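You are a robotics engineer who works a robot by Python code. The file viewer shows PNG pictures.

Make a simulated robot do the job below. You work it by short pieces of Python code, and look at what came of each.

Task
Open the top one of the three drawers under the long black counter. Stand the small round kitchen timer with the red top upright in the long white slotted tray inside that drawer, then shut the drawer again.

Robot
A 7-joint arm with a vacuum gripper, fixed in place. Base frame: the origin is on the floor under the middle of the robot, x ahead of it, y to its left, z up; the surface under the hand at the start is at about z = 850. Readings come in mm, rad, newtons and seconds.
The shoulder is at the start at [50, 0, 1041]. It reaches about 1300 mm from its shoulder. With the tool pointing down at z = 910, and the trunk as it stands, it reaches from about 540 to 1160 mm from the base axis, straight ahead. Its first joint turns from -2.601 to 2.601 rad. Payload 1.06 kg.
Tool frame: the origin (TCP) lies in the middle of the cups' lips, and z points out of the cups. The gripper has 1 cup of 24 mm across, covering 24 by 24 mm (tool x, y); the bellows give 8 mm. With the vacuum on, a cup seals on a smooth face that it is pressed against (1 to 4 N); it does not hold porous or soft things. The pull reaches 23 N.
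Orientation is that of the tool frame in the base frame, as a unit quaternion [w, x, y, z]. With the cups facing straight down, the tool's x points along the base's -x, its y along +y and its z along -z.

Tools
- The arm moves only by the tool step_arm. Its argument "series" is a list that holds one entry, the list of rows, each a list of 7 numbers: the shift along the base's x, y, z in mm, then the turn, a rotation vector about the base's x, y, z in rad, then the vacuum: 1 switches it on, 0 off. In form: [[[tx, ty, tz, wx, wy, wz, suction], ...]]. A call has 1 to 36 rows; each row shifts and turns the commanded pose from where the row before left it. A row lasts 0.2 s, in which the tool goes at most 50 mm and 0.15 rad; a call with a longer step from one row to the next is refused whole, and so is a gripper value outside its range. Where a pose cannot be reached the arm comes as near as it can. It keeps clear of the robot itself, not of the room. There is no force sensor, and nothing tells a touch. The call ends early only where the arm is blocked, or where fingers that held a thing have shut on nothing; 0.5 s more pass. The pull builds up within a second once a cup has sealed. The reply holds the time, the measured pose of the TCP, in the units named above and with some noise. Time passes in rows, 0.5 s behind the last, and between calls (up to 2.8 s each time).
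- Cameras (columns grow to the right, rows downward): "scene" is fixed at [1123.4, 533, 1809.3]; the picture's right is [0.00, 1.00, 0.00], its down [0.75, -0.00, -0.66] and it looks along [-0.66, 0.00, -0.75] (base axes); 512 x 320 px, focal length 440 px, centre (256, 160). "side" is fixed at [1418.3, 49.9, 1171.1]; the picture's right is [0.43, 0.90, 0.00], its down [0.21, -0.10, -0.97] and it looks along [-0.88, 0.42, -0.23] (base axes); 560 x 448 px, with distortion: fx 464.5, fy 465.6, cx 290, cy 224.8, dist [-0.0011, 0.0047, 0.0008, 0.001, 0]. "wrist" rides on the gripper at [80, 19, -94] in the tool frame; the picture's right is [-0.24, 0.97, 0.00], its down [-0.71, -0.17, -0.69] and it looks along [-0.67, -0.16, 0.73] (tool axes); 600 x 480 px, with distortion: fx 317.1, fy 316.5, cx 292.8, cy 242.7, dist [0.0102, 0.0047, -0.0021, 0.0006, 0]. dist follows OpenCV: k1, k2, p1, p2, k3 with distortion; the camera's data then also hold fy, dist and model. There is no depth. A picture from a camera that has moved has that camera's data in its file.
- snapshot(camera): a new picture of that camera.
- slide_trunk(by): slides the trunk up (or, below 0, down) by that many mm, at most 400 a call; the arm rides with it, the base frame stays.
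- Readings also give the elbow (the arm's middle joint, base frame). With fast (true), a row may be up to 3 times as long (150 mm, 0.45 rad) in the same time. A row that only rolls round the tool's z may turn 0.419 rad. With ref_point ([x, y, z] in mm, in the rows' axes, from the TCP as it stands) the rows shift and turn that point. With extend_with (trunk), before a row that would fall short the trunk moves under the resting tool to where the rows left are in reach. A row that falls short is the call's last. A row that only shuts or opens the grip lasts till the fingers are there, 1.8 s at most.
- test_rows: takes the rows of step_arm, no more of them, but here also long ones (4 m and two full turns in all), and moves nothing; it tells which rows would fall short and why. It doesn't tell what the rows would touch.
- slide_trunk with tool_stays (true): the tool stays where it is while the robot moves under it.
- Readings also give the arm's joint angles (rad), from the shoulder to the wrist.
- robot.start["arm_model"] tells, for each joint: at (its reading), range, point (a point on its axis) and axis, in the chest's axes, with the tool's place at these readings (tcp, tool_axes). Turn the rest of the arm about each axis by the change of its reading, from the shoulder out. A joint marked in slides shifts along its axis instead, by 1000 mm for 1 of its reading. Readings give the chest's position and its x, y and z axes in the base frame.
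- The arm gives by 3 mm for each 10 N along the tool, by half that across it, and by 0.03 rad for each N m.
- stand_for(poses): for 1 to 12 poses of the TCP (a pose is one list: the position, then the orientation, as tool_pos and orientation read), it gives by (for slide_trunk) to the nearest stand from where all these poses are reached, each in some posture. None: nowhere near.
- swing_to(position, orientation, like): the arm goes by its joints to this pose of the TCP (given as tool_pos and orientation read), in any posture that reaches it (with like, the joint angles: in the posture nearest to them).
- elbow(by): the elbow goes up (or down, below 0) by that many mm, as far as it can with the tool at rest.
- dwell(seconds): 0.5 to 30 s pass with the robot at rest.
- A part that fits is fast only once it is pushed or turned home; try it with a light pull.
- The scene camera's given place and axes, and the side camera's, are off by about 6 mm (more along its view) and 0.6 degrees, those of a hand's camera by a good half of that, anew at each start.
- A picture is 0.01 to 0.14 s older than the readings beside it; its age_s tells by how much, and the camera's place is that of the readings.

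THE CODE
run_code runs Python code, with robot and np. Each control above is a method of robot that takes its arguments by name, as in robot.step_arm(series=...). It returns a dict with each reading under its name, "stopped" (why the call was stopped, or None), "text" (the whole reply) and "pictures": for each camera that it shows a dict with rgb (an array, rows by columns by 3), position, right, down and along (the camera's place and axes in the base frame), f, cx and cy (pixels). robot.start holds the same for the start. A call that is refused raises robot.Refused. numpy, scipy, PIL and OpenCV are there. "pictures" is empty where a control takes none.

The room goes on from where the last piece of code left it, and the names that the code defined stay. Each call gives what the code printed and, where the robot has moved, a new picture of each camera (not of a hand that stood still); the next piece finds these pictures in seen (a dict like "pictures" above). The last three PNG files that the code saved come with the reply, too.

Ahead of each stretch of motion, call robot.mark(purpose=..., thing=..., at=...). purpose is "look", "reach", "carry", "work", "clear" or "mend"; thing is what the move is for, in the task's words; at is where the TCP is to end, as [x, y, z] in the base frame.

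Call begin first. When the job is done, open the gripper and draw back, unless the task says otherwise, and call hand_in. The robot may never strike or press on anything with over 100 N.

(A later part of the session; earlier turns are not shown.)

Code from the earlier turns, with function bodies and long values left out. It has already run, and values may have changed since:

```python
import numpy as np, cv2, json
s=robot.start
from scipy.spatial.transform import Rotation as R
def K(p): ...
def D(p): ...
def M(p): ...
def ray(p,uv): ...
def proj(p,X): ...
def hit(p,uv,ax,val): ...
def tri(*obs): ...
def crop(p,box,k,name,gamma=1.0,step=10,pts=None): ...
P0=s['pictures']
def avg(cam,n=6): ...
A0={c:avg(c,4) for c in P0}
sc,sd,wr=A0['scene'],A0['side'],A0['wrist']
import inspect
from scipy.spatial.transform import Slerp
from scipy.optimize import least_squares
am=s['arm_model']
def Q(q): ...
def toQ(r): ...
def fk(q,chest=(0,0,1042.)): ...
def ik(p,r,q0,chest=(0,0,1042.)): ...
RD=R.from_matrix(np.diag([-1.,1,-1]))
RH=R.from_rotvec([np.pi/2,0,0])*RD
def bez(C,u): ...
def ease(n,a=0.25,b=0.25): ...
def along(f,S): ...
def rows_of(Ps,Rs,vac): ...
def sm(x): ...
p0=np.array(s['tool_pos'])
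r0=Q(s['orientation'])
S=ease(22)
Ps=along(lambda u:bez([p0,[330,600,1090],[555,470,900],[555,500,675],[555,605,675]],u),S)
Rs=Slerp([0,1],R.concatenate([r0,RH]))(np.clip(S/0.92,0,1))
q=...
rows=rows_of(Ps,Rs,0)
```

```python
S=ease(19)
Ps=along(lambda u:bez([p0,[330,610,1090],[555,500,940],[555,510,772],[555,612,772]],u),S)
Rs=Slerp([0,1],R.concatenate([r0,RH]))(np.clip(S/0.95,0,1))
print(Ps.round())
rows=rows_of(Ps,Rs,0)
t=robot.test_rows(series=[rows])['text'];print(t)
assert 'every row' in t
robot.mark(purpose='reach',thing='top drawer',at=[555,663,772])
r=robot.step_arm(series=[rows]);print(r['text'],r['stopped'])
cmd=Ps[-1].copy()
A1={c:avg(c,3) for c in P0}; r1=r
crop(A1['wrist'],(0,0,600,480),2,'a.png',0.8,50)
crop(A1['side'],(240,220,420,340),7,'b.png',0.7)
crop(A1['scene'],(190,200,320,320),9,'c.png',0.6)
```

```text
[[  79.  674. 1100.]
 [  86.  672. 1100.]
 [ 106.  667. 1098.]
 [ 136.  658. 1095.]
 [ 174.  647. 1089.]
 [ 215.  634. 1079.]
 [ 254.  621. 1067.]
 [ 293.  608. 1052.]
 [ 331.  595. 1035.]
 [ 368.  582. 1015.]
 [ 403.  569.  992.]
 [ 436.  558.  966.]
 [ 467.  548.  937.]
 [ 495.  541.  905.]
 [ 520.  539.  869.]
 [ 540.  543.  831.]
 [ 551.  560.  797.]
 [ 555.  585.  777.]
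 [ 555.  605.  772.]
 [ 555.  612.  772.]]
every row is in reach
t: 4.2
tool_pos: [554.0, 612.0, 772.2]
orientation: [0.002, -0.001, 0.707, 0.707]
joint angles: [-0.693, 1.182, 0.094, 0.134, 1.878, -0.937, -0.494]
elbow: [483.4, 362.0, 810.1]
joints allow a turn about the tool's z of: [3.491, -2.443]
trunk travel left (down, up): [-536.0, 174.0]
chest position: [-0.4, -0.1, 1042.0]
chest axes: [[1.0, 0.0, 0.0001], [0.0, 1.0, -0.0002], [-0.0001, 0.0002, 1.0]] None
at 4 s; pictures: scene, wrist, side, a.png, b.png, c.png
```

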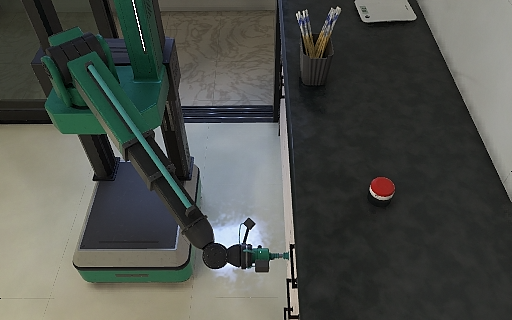

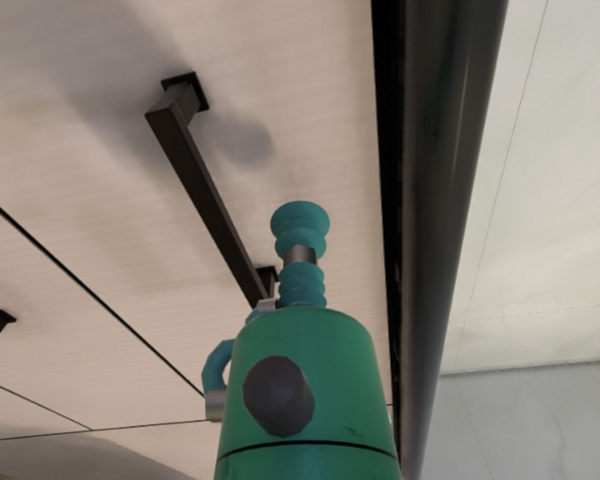

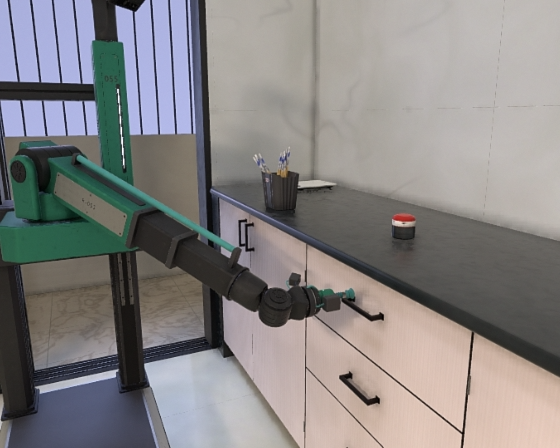

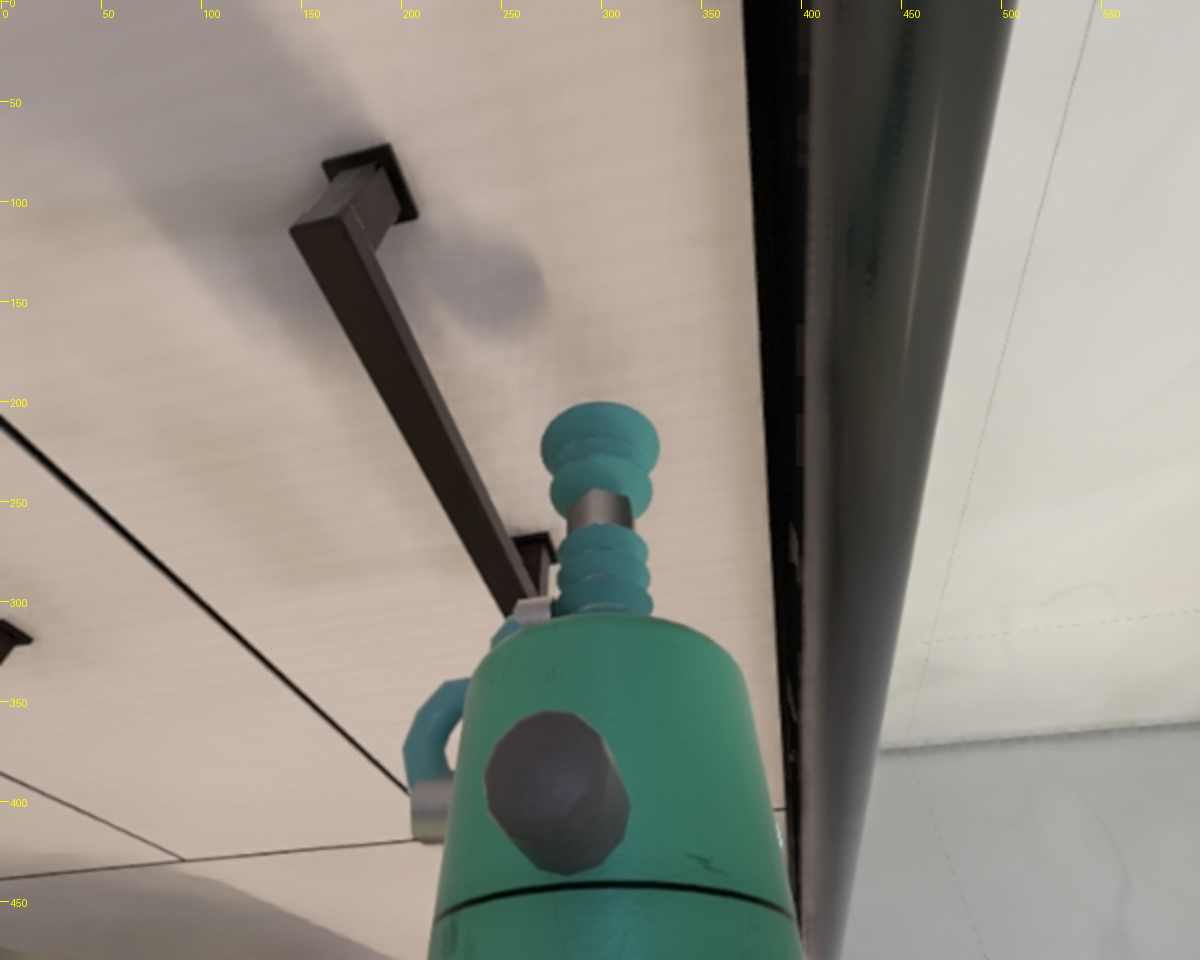

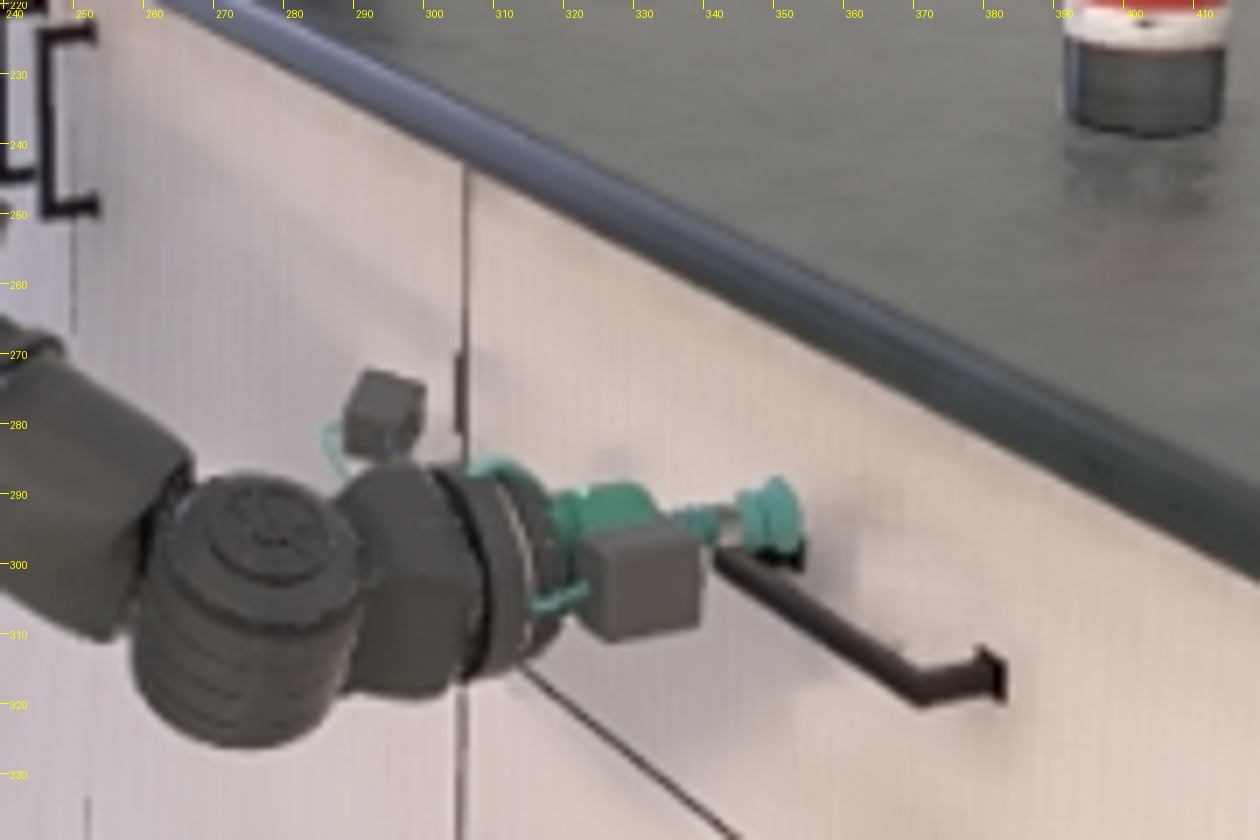

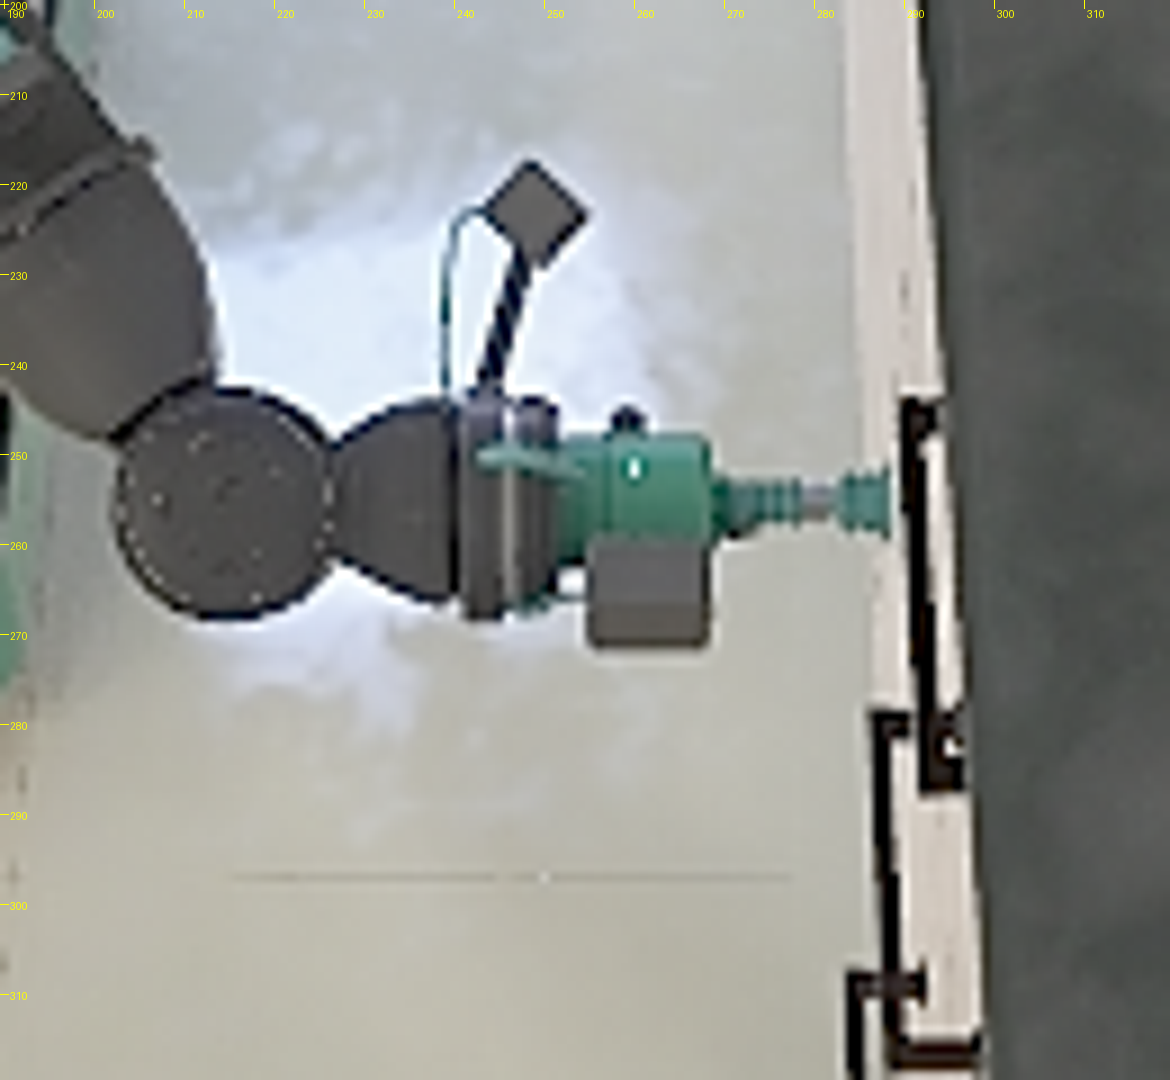

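```python
w1=A1['wrist']
crop(w1,(255,185,345,290),10,'a.png',0.7)
crop(w1,(135,60,225,140),12,'b.png',0.5)
crop(sd,(335,288,390,325),20,'c.png',0.6,5)
for c in A1: print(c,proj(A1[c],r1['tool_pos']))
print({k:v for k,v in w1.items() if k!='rgb'})
print(robot.snapshot(camera='wrist')['text'])
```

```text
scene [[285.92360619 256.70394237]]
wrist [[294.12408615 225.36085789]]
side [[350.00741404 292.0013212 ]]
{'position': array([475.3, 516.4, 790.5]), 'right': array([2.322e-01, 5.000e-04, 9.727e-01]), 'down': array([ 0.7075, -0.6863, -0.1686]), 'along': array([ 0.6675,  0.7273, -0.1598]), 'f': 317.1, 'cx': 292.8, 'cy': 242.7, 'fy': 316.5, 'dist': array([ 0.0102,  0.0047, -0.0021,  0.0006,  0.    ]), 'model': 'radial', 'age_s': 0.028}
taken
at 4 s; pictures: a.png, b.png, c.png
```

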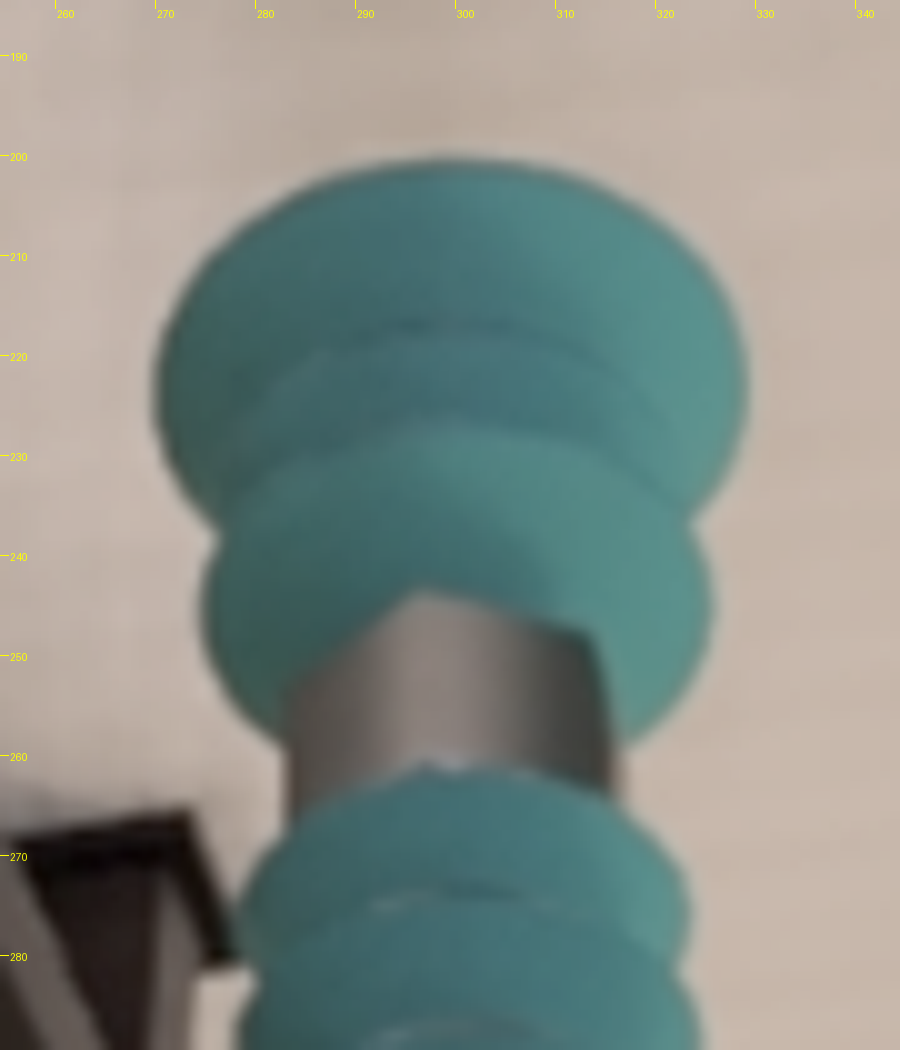

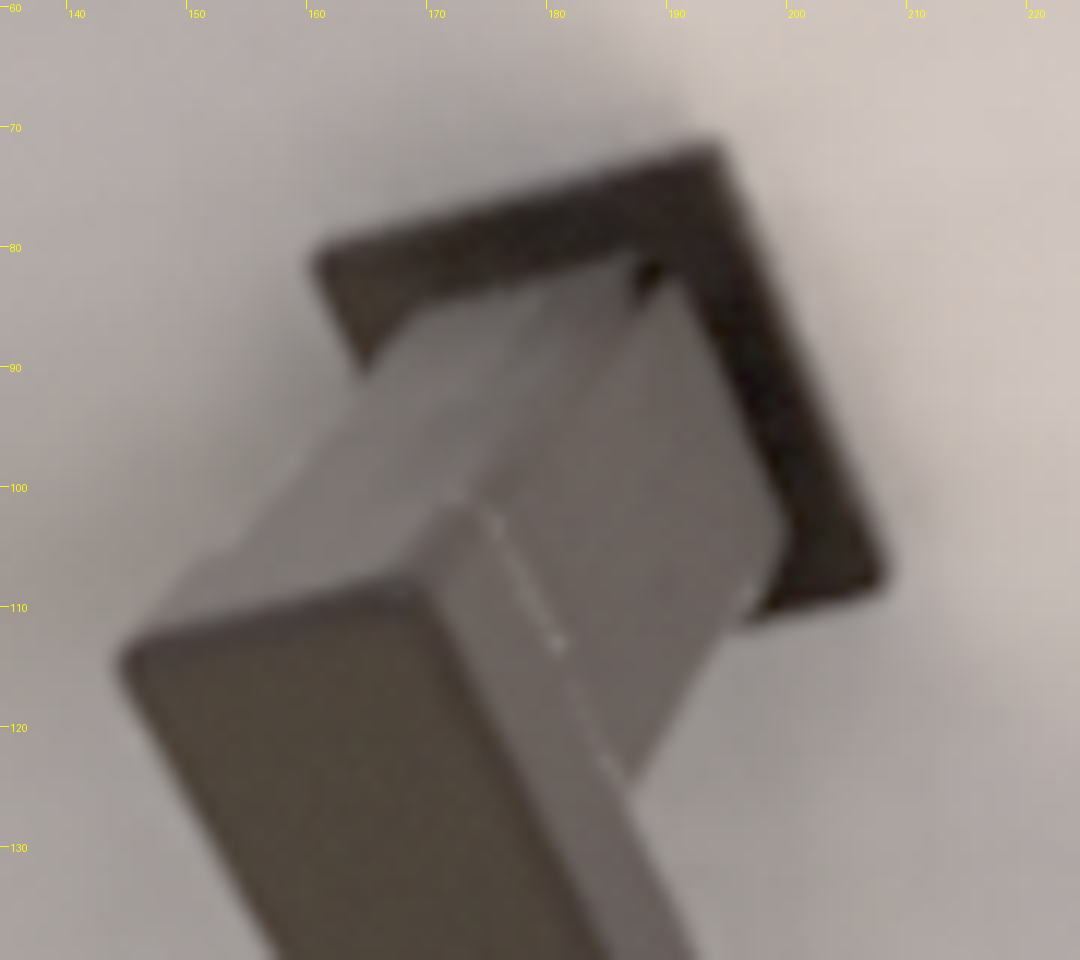

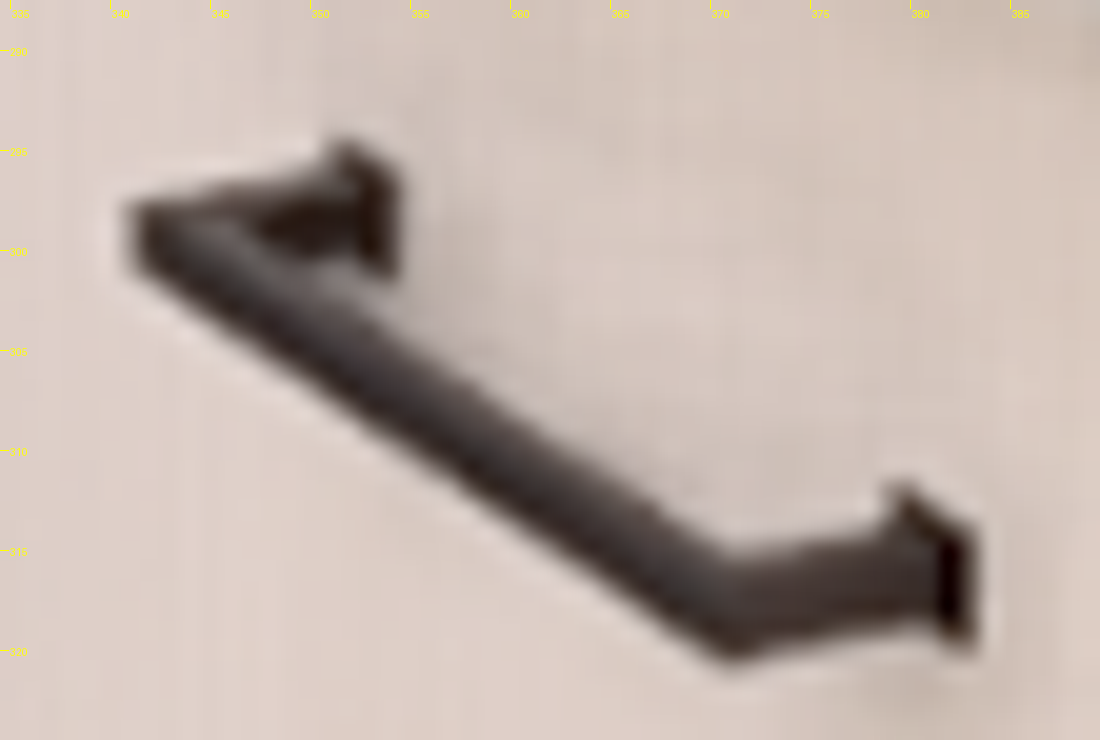

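```python
def adj(p,e):
    q=dict(p);Mm=M(p); U,_,Vt=np.linalg.svd(Mm);Mm=U@Vt
    q['position']=np.array(p['position'])+Mm.T@e[:3]
    M2=R.from_rotvec(e[3:]/1000).as_matrix()@Mm
    q['right'],q['down'],q['along']=M2; return q
# wrist camera in tool frame
def wtool(p,r):
    Rt=Q(r['orientation']).as_matrix(); return Rt.T@(p['position']-np.array(r['tool_pos'])), M(p)@Rt
print(wtool(wr,s)[0],wtool(w1,r1)[0])
WT=dict(wr);WT['position']=(wtool(wr,s)[0]+wtool(w1,r1)[0])/2; WT['right'],WT['down'],WT['along']=(wtool(wr,s)[1]+wtool(w1,r1)[1])/2
cams={'sc':(sc,0),'sd':(sd,1),'w0':(wr,2),'w1':(w1,2),'wt':(WT,2)}
known=[(s['tool_pos'],'sc',(307.6,43.7)),(s['tool_pos'],'sd',(288.7,139.8)),([554.8,611.5,772],'sc',(288.4,255.3)),([554.8,611.5,772],'sd',(351.5,293.0)),([0,0,0],'wt',(299.5,224))]
pts={'timer':([424,859,909],False,[('sc',(382.5,184.7)),('sd',(403.4,214.5)),('w0',(468.5,295.5))]),
 'ha_top':([488,625,734],False,[('sc',(289.6,243.7)),('sd',(340.9,297.6)),('w1',(169.3,107.8))]),
 'ha_bot':([488,625,724],False,[('sd',(340.9,301)),('w1',(144.3,114))]),
 'hb_bot':([620,625,724],False,[('sd',(371,321)),('sc',(291.6,287.5))]),
 'pa1':([485,658,738],True,[('sd',(352,294.3)),('w1',(194.5,70.8))]),
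 'pa2':([502,658,738],True,[('sd',(354.6,296.3)),('w1',(209,107))]),
 'pb1':([604,658,738],True,[('sd',(379.9,311.4)),('w1',(273.5,264.8))]),
 'h2a':([492,630,514],False,[('sc',(287,279.7)),('sd',(340,376.5))]),
 'h2b':([612,630,514],False,[('sc',(288.7,316.5)),('sd',(367.5,402))]),
 'h2pb2':([620,658,523],True,[('w1',(16.5,319.5)),('sd',(379.3,397.5))]),
 'br':([875,658,601],True,[('sd',(462.3,433.3))]),'bl':([240,658,601],True,[('sd',(305.8,308.5))]),
 'g1':([540,658,601],True,[('w1',(0,210))]),'g2':([800,658,601],True,[('w1',(204,395.5))]),
 'j':([875,658,405],True,[('w1',(93,429))]),'bl2':([240,658,405],True,[('sd',(305.2,366.3))])}
same=[('br','bl',2),('g1','bl',2),('g2','br',2),('j','br',0),('j','bl2',2),('bl','bl2',0),('ha_top','ha_bot',0),('ha_top','ha_bot',1),('hb_bot','ha_bot',2),('pa1','pb1',2),('pa2','pb1',2),('h2a','h2b',2)]
def bundle():
    names=list(pts)
    def f(x):
        E=x[:18].reshape(3,6);yf,k=x[18:20];X=dict(zip(names,x[20:].reshape(-1,3)))
        C={n:adj(p,E[i]) for n,(p,i) in cams.items()}
        res=[E[0]/[4,4,7,7,7,7],E[1]/[4,4,7,7,7,7],E[2]/[2.5,2.5,4,4,4,4],[k/10]]
        sg=lambda c:1.8 if c[0]=='w' else .5
        for P,c,uv in known: res.append((proj(C[c],P)[0]-uv)/sg(c))
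        a=np.linspace(0,2*np.pi,73);u=proj(C['wt'],np.c_[12*np.cos(a),12*np.sin(a),0*a])
        res.append([(u[:,0].max()-u[:,0].min()-59.5)/.7])
        for n in names:
            for c,uv in pts[n][2]: res.append((proj(C[c],X[n])[0]-uv)/sg(c))
            if pts[n][1]: res.append([(X[n][1]-yf-k/1000*(X[n][0]-555))/.5])
        for a,b,ax in same: res.append([(X[a][ax]-X[b][ax])/.7])
        return np.concatenate(res)
    x0=np.r_[np.zeros(18),658,0,np.concatenate([pts[n][0] for n in names])]
    o=least_squares(f,x0);sdv=np.sqrt(np.diag(np.linalg.inv(o.jac.T@o.jac)))
    print('cost',o.cost,len(o.fun)-len(x0),np.abs(o.fun).max());print(o.x[:18].reshape(3,6).round(1));print('face',o.x[18:20],sdv[18:20])
    for n,X,e in zip(names,o.x[20:].reshape(-1,3),sdv[20:].reshape(-1,3)): print(n,X.round(1),e.round(1))
    return o.x[:18].reshape(3,6)
E=bundle()
W=adj(w1,E[2]); print(hit(W,(371,5),1,655),hit(W,(385,300),1,655))
```

```text
[ 79.73845392  19.05392309 -93.33845392] [ 78.48634254  18.63349295 -95.71116432]
cost 7.168300485046262 40 1.0498480030424138
[[-0.5  0.6 -4.1  2.2  4.8 -5.8]
 [-1.4 -0.6  4.5 -0.2  0.5  0.3]
 [-2.4  1.6 -4.2  1.9  0.   0.4]]
face [649.64112471   1.59970741] [1.01976385 3.78119101]
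timer [428.6 854.1 911.2] [1.9 1.4 1.5]
ha_top [502.  617.7 740.2] [0.9 1.1 0.9]
ha_bot [502.  617.7 731.2] [0.9 1.1 1. ]
hb_bot [626.6 618.4 731. ] [1.6 1.4 1.1]
pa1 [500.2 649.6 742.4] [1.  1.1 0.9]
pa2 [514.2 649.4 742.3] [1.  1.1 0.9]
pb1 [615.6 649.8 742.3] [1.4 1.1 0.8]
h2a [503.9 620.3 526.1] [2.6 1.9 2.6]
h2b [622.4 621.2 526.1] [2.3 1.9 2.6]
h2pb2 [629.4 649.7 533.5] [1.5 1.1 1.8]
br [877.1 650.1 608.9] [1.9 1.6 1.6]
bl [252.7 649.2 609. ] [3.4 1.6 1.6]
g1 [540.2 649.7 609.2] [1.3 1.1 1.6]
g2 [803.7 650.  608.9] [4.4 1.5 1.7]
j [877.  650.2 416.4] [2.1 1.6 2.7]
bl2 [252.7 649.1 416.4] [3.5 1.6 2.7]
[496.34018715 655.         811.82106527] [678.04071437 655.         810.42082838]
at 4 s; pictures: none, as the robot has not moved
```

```python
def line(to,n,vac,a=.3,b=.4,pre=[],post=[]):
    global cmd
    to=np.array(to,float);S=ease(n,a,b)
    rows=pre+[[*map(float,(to-cmd)*d),0,0,0,vac] for d in np.diff(S)]+post
    r=robot.step_arm(series=[rows]);cmd=to;print(r['text'],r['stopped']);return r
robot.mark(purpose='reach',thing='top drawer',at=[555,655,772])
r2=line([555,655,772],6,1,.2,.7)
A2={c:avg(c,2) for c in P0}
crop(A2['wrist'],(200,140,400,340),5,'a.png',0.8,20)
crop(A2['side'],(300,250,420,340),9,'b.png',0.7)
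```

```text
t: 5.7
tool_pos: [554.4, 650.4, 772.6]
orientation: [0.002, -0.001, 0.707, 0.707]
joint angles: [-0.738, 1.196, 0.106, 0.145, 1.892, -0.895, -0.494]
elbow: [487.6, 396.4, 808.8]
joints allow a turn about the tool's z of: [3.491, -2.443]
trunk travel left (down, up): [-536.0, 174.0]
chest position: [0.3, -0.2, 1041.0]
chest axes: [[1.0, -0.0009, 0.0001], [0.0009, 1.0, 0.0006], [-0.0001, -0.0006, 1.0]] None
at 6 s; pictures: scene, wrist, side, a.png, b.png
```

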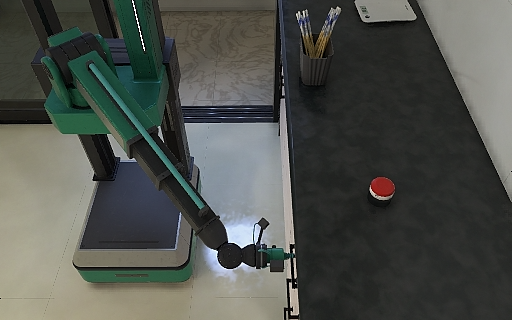

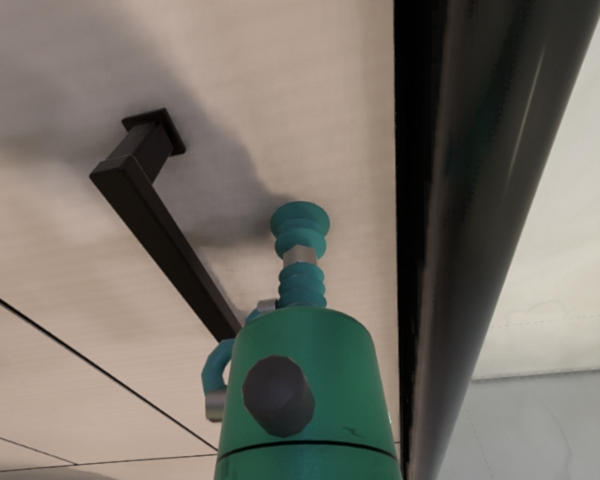

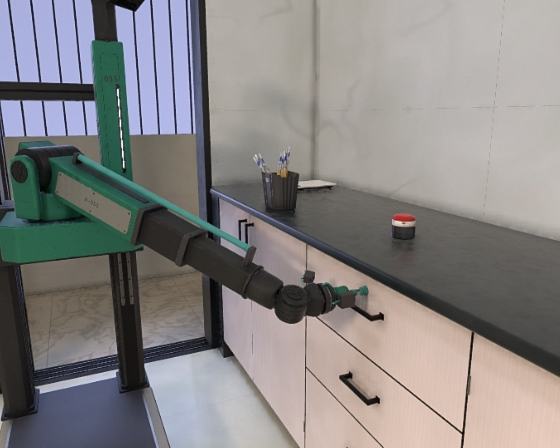

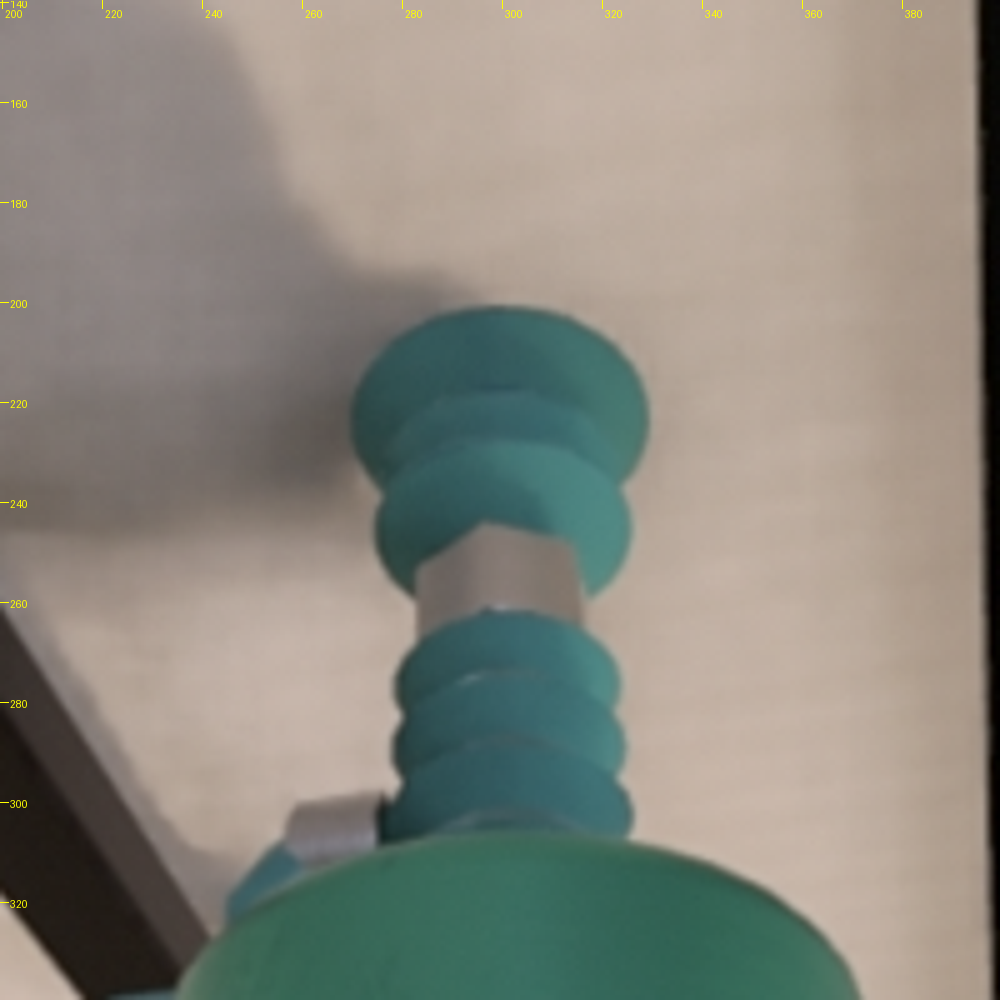

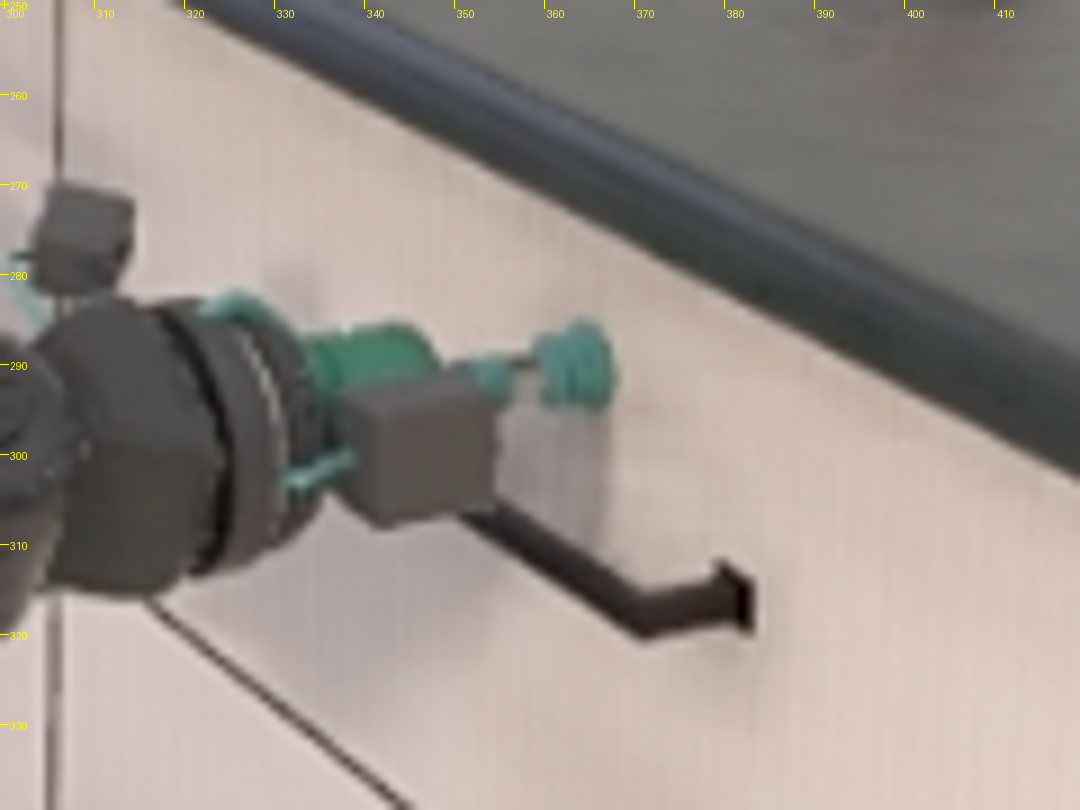

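```python
robot.mark(purpose='work',thing='top drawer',at=[555,390,772])
r3=line([555,390,772],20,1,.4,.25,pre=[[0,0,0,0,0,0,1]]*2)
A3={c:avg(c,3) for c in P0}
crop(A3['scene'],(150,120,330,320),6,'a.png',0.7)
crop(A3['side'],(150,220,500,448),4,'b.png',0.8,20)
```

```text
t: 10.5
tool_pos: [555.4, 390.5, 771.6]
orientation: [0.001, -0.001, 0.707, 0.707]
joint angles: [-0.374, 1.11, 0.044, 0.08, 1.744, -1.237, -0.494]
elbow: [471.5, 164.1, 815.2]
joints allow a turn about the tool's z of: [3.491, -2.443]
trunk travel left (down, up): [-536.0, 174.0]
chest position: [0.9, -0.6, 1042.2]
chest axes: [[1.0, 0.0002, 0.0], [-0.0002, 1.0, -0.0001], [0.0, 0.0001, 1.0]] None
at 11 s; pictures: scene, wrist, side, a.png, b.png
```

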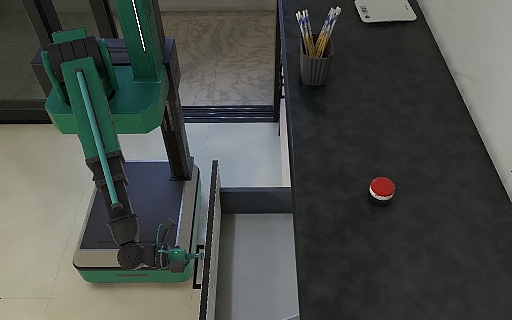

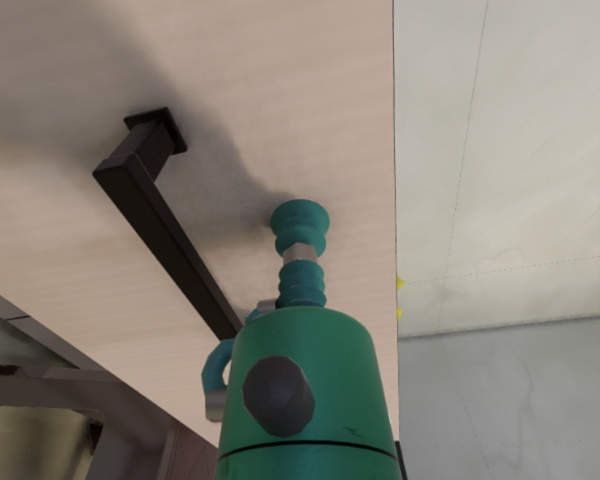

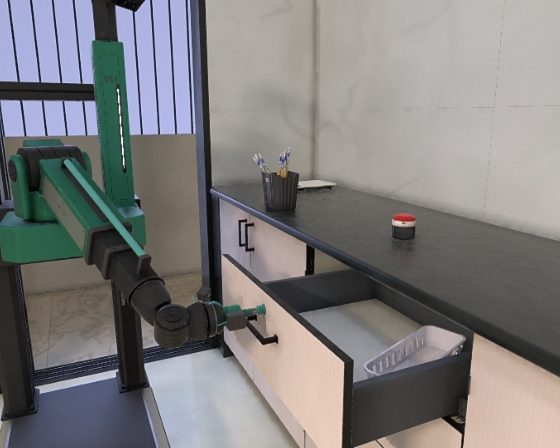

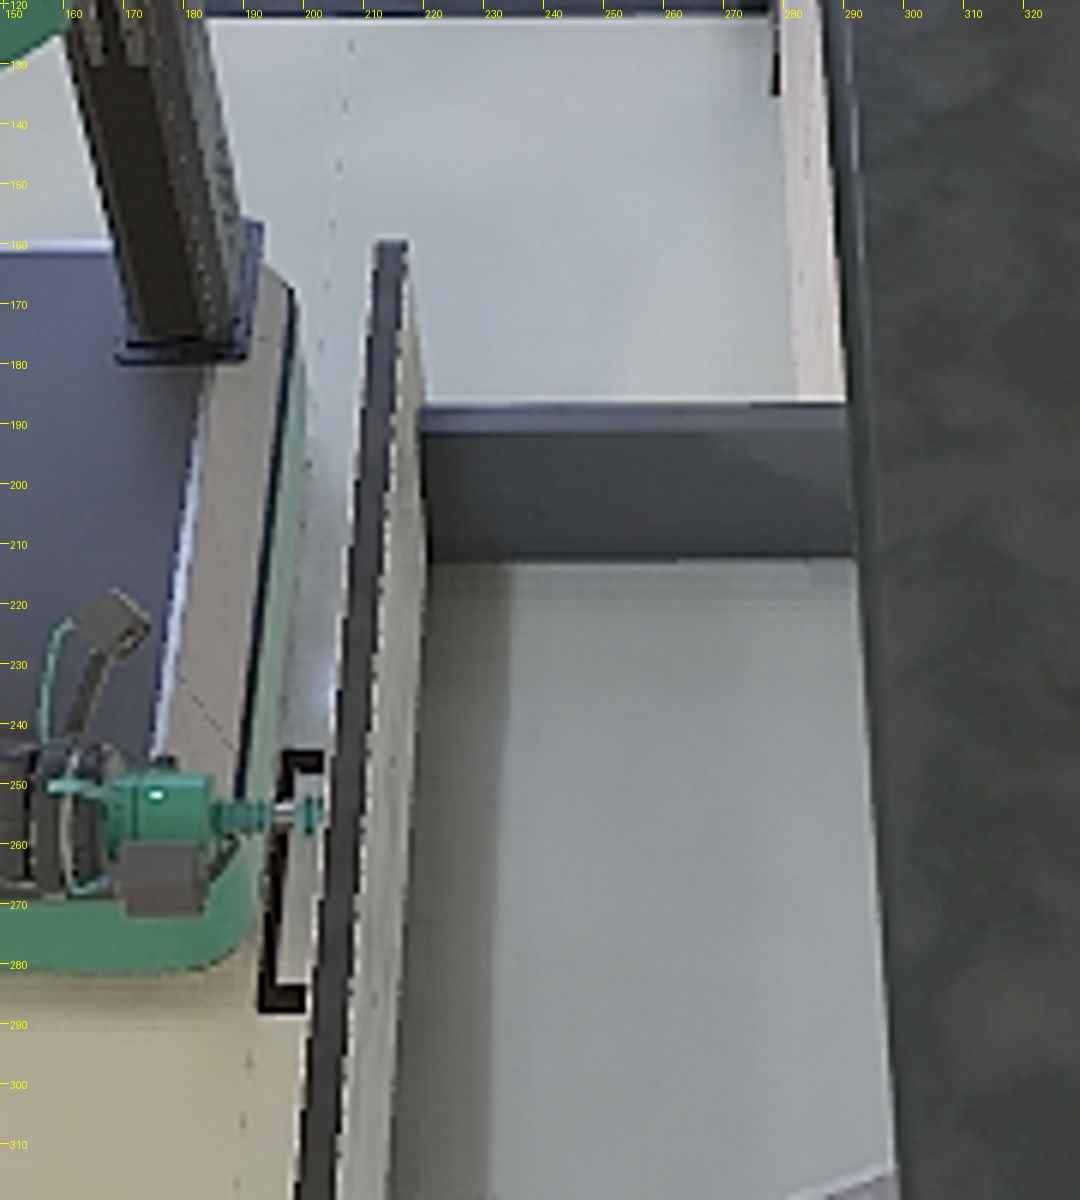

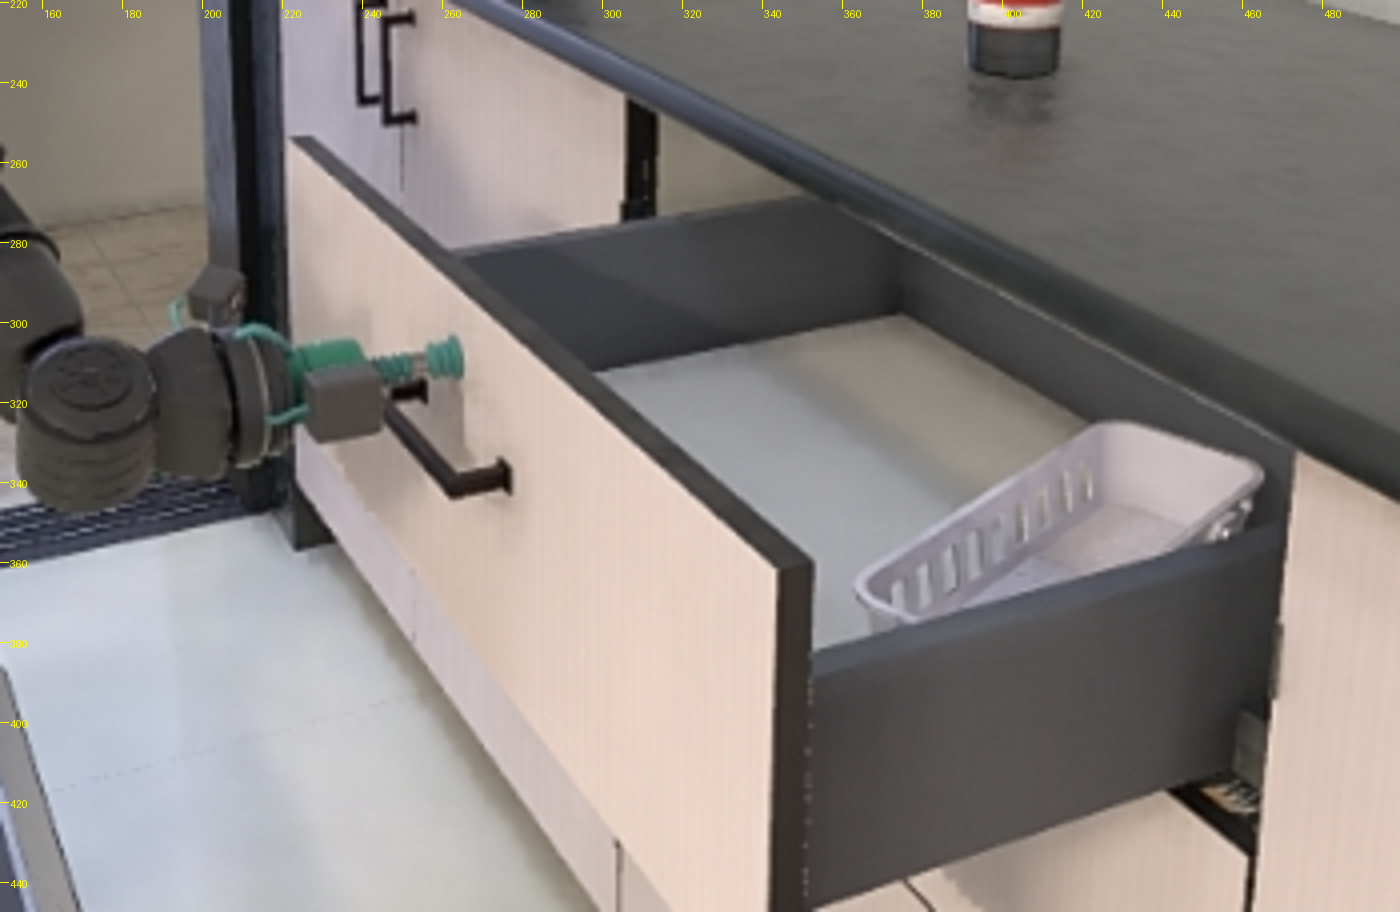

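```python
crop(A3['side'],(355,315,475,390),12,'a.png',1.2,5)
crop(A3['scene'],(265,295,310,320),24,'b.png',0.8,5)
known+= [([554.6,650,772.3],'sd',(364.8,290.3)),([555.2,390.5,771.8],'sd',(262.7,308.5))]
SC=adj(sc,E[0]);SD=adj(sd,E[1])
print(proj(SD,[[554.6,650,772.3],[555.2,390.5,771.8]]))
print('front top',hit(SD,(222.3,254),1,391),hit(SD,(343.7,361.7),1,391))
for z in (630,640,650,660):
    print(z,'floor edge',hit(SC,(260,212.7),2,z).round(),hit(SD,(298,312.3),2,z).round(),hit(SD,(375,297.7),2,z).round())
for z in (730,740,750):
    print(z,'side top',hit(SC,(260,186.5),2,z).round(),hit(SD,(262,282),2,z).round(),hit(SD,(353,382),2,z).round(),hit(SD,(466,350),2,z).round())
for z in (680,690,700,710):
    print(z,'rim',[hit(SC,u,2,z).round() for u in [(281,319),(297,313.7)]],[hit(SD,u,2,z).round() for u in [(366,362.5),(422,326.5),(432,325),(463,335.5),(464,340),(447,354),(364,368),(377,375)]])
```

```text
[[364.93029258 290.17560888]
 [262.78887533 309.37438091]]
front top [268.68841598 391.         816.29742054] [878.2252955  391.         814.83912212]
630 floor edge [323. 538. 630.] [312. 594. 630.] [314. 856. 630.]
640 floor edge [330. 538. 640.] [332. 584. 640.] [334. 841. 640.]
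650 floor edge [337. 538. 650.] [352. 574. 650.] [355. 826. 650.]
660 floor edge [343. 538. 660.] [373. 564. 660.] [375. 811. 660.]
730 side top [293. 538. 730.] [292. 493. 730.] [815. 451. 730.] [813. 710. 730.]
740 side top [301. 538. 740.] [318. 483. 740.] [829. 442. 740.] [827. 695. 740.]
750 side top [309. 538. 750.] [343. 473. 750.] [842. 433. 750.] [841. 680. 750.]
680 rim [array([689., 590., 680.]), array([675., 632., 680.])] [array([697., 560., 680.]), array([614., 777., 680.]), array([618., 805., 680.]), array([691., 831., 680.]), array([709., 816., 680.]), array([741., 736., 680.]), array([714., 544., 680.]), array([746., 552., 680.])]
690 rim [array([693., 589., 690.]), array([679., 631., 690.])] [array([712., 549., 690.]), array([631., 762., 690.]), array([634., 789., 690.]), array([706., 815., 690.]), array([723., 801., 690.]), array([755., 722., 690.]), array([728., 534., 690.]), array([760., 542., 690.])]
700 rim [array([696., 589., 700.]), array([683., 630., 700.])] [array([727., 539., 700.]), array([647., 747., 700.]), array([650., 774., 700.]), array([721., 799., 700.]), array([738., 785., 700.]), array([768., 708., 700.]), array([742., 524., 700.]), array([773., 532., 700.])]
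710 rim [array([700., 588., 710.]), array([687., 630., 710.])] [array([741., 529., 710.]), array([663., 733., 710.]), array([667., 758., 710.]), array([735., 783., 710.]), array([752., 769., 710.]), array([782., 694., 710.]), array([756., 514., 710.]), array([787., 522., 710.])]
at 11 s; pictures: a.png, b.png
```

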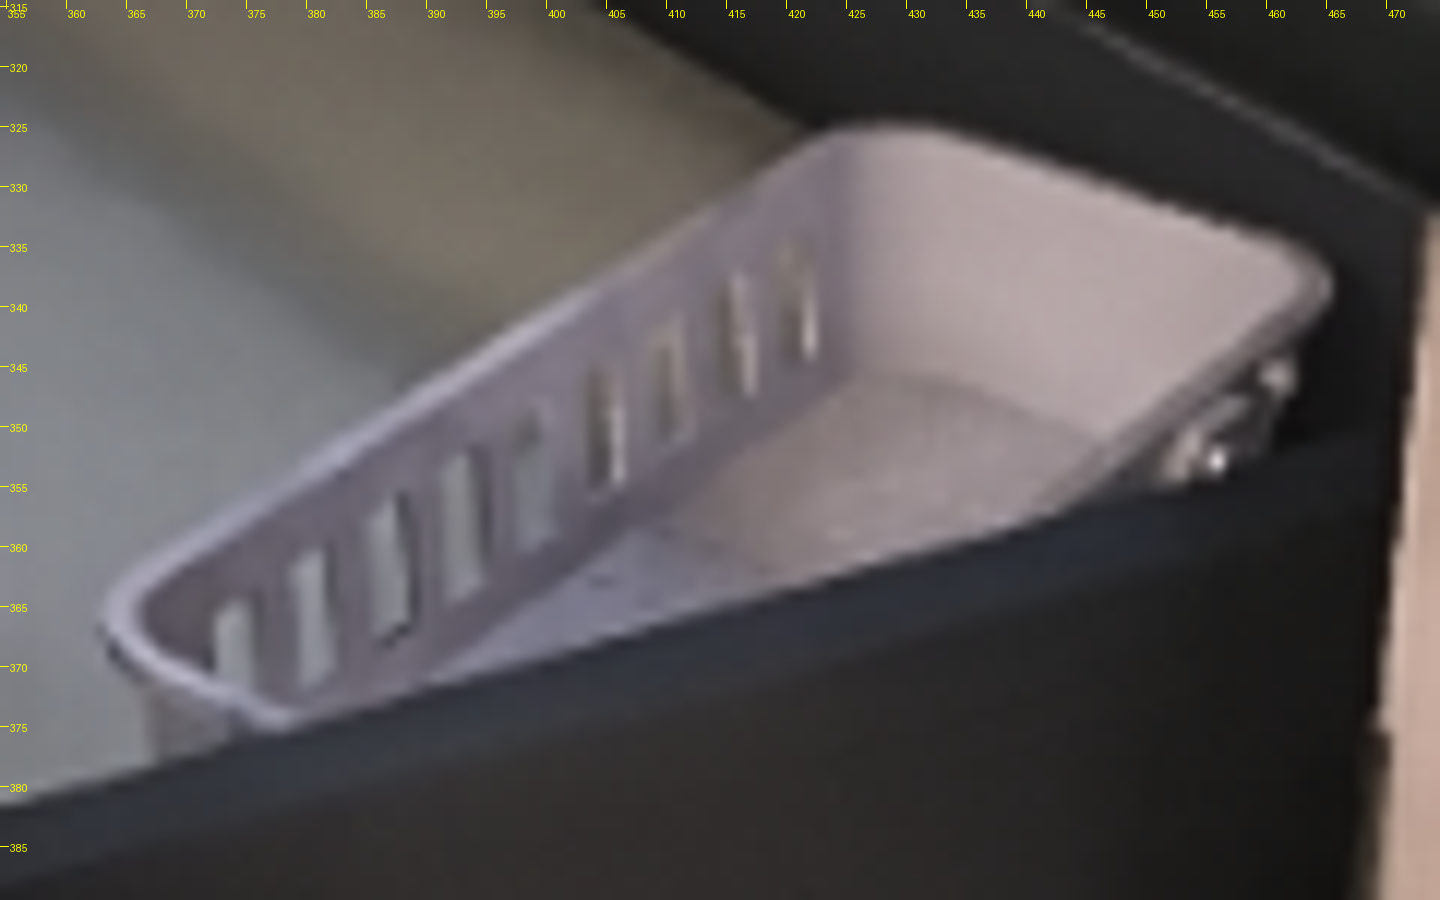

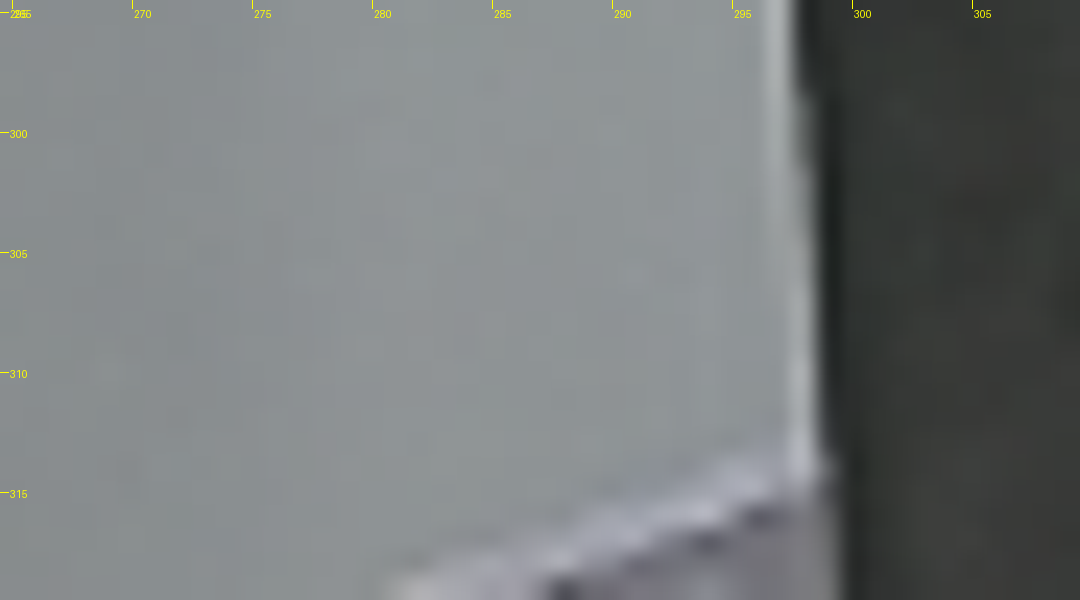

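```python
robot.mark(purpose='work',thing='top drawer',at=[555,310,772])
r4=line([555,310,772],9,1,.3,.5)
A4={c:avg(c,3) for c in P0}
crop(A4['scene'],(150,220,330,320),7,'a.png',0.7)
crop(A4['side'],(310,315,475,400),9,'b.png',1.1,5)
```

```text
t: 12.6
tool_pos: [554.7, 310.6, 773.4]
orientation: [0.002, -0.001, 0.707, 0.707]
joint angles: [-0.227, 1.093, 0.035, 0.07, 1.677, -1.368, -0.494]
elbow: [467.2, 97.7, 820.4]
joints allow a turn about the tool's z of: [3.491, -2.443]
trunk travel left (down, up): [-536.0, 174.0]
chest position: [0.9, -0.7, 1042.2]
chest axes: [[1.0, -0.0001, 0.0], [0.0001, 1.0, -0.0001], [0.0, 0.0001, 1.0]] None
at 13 s; pictures: scene, wrist, side, a.png, b.png
```

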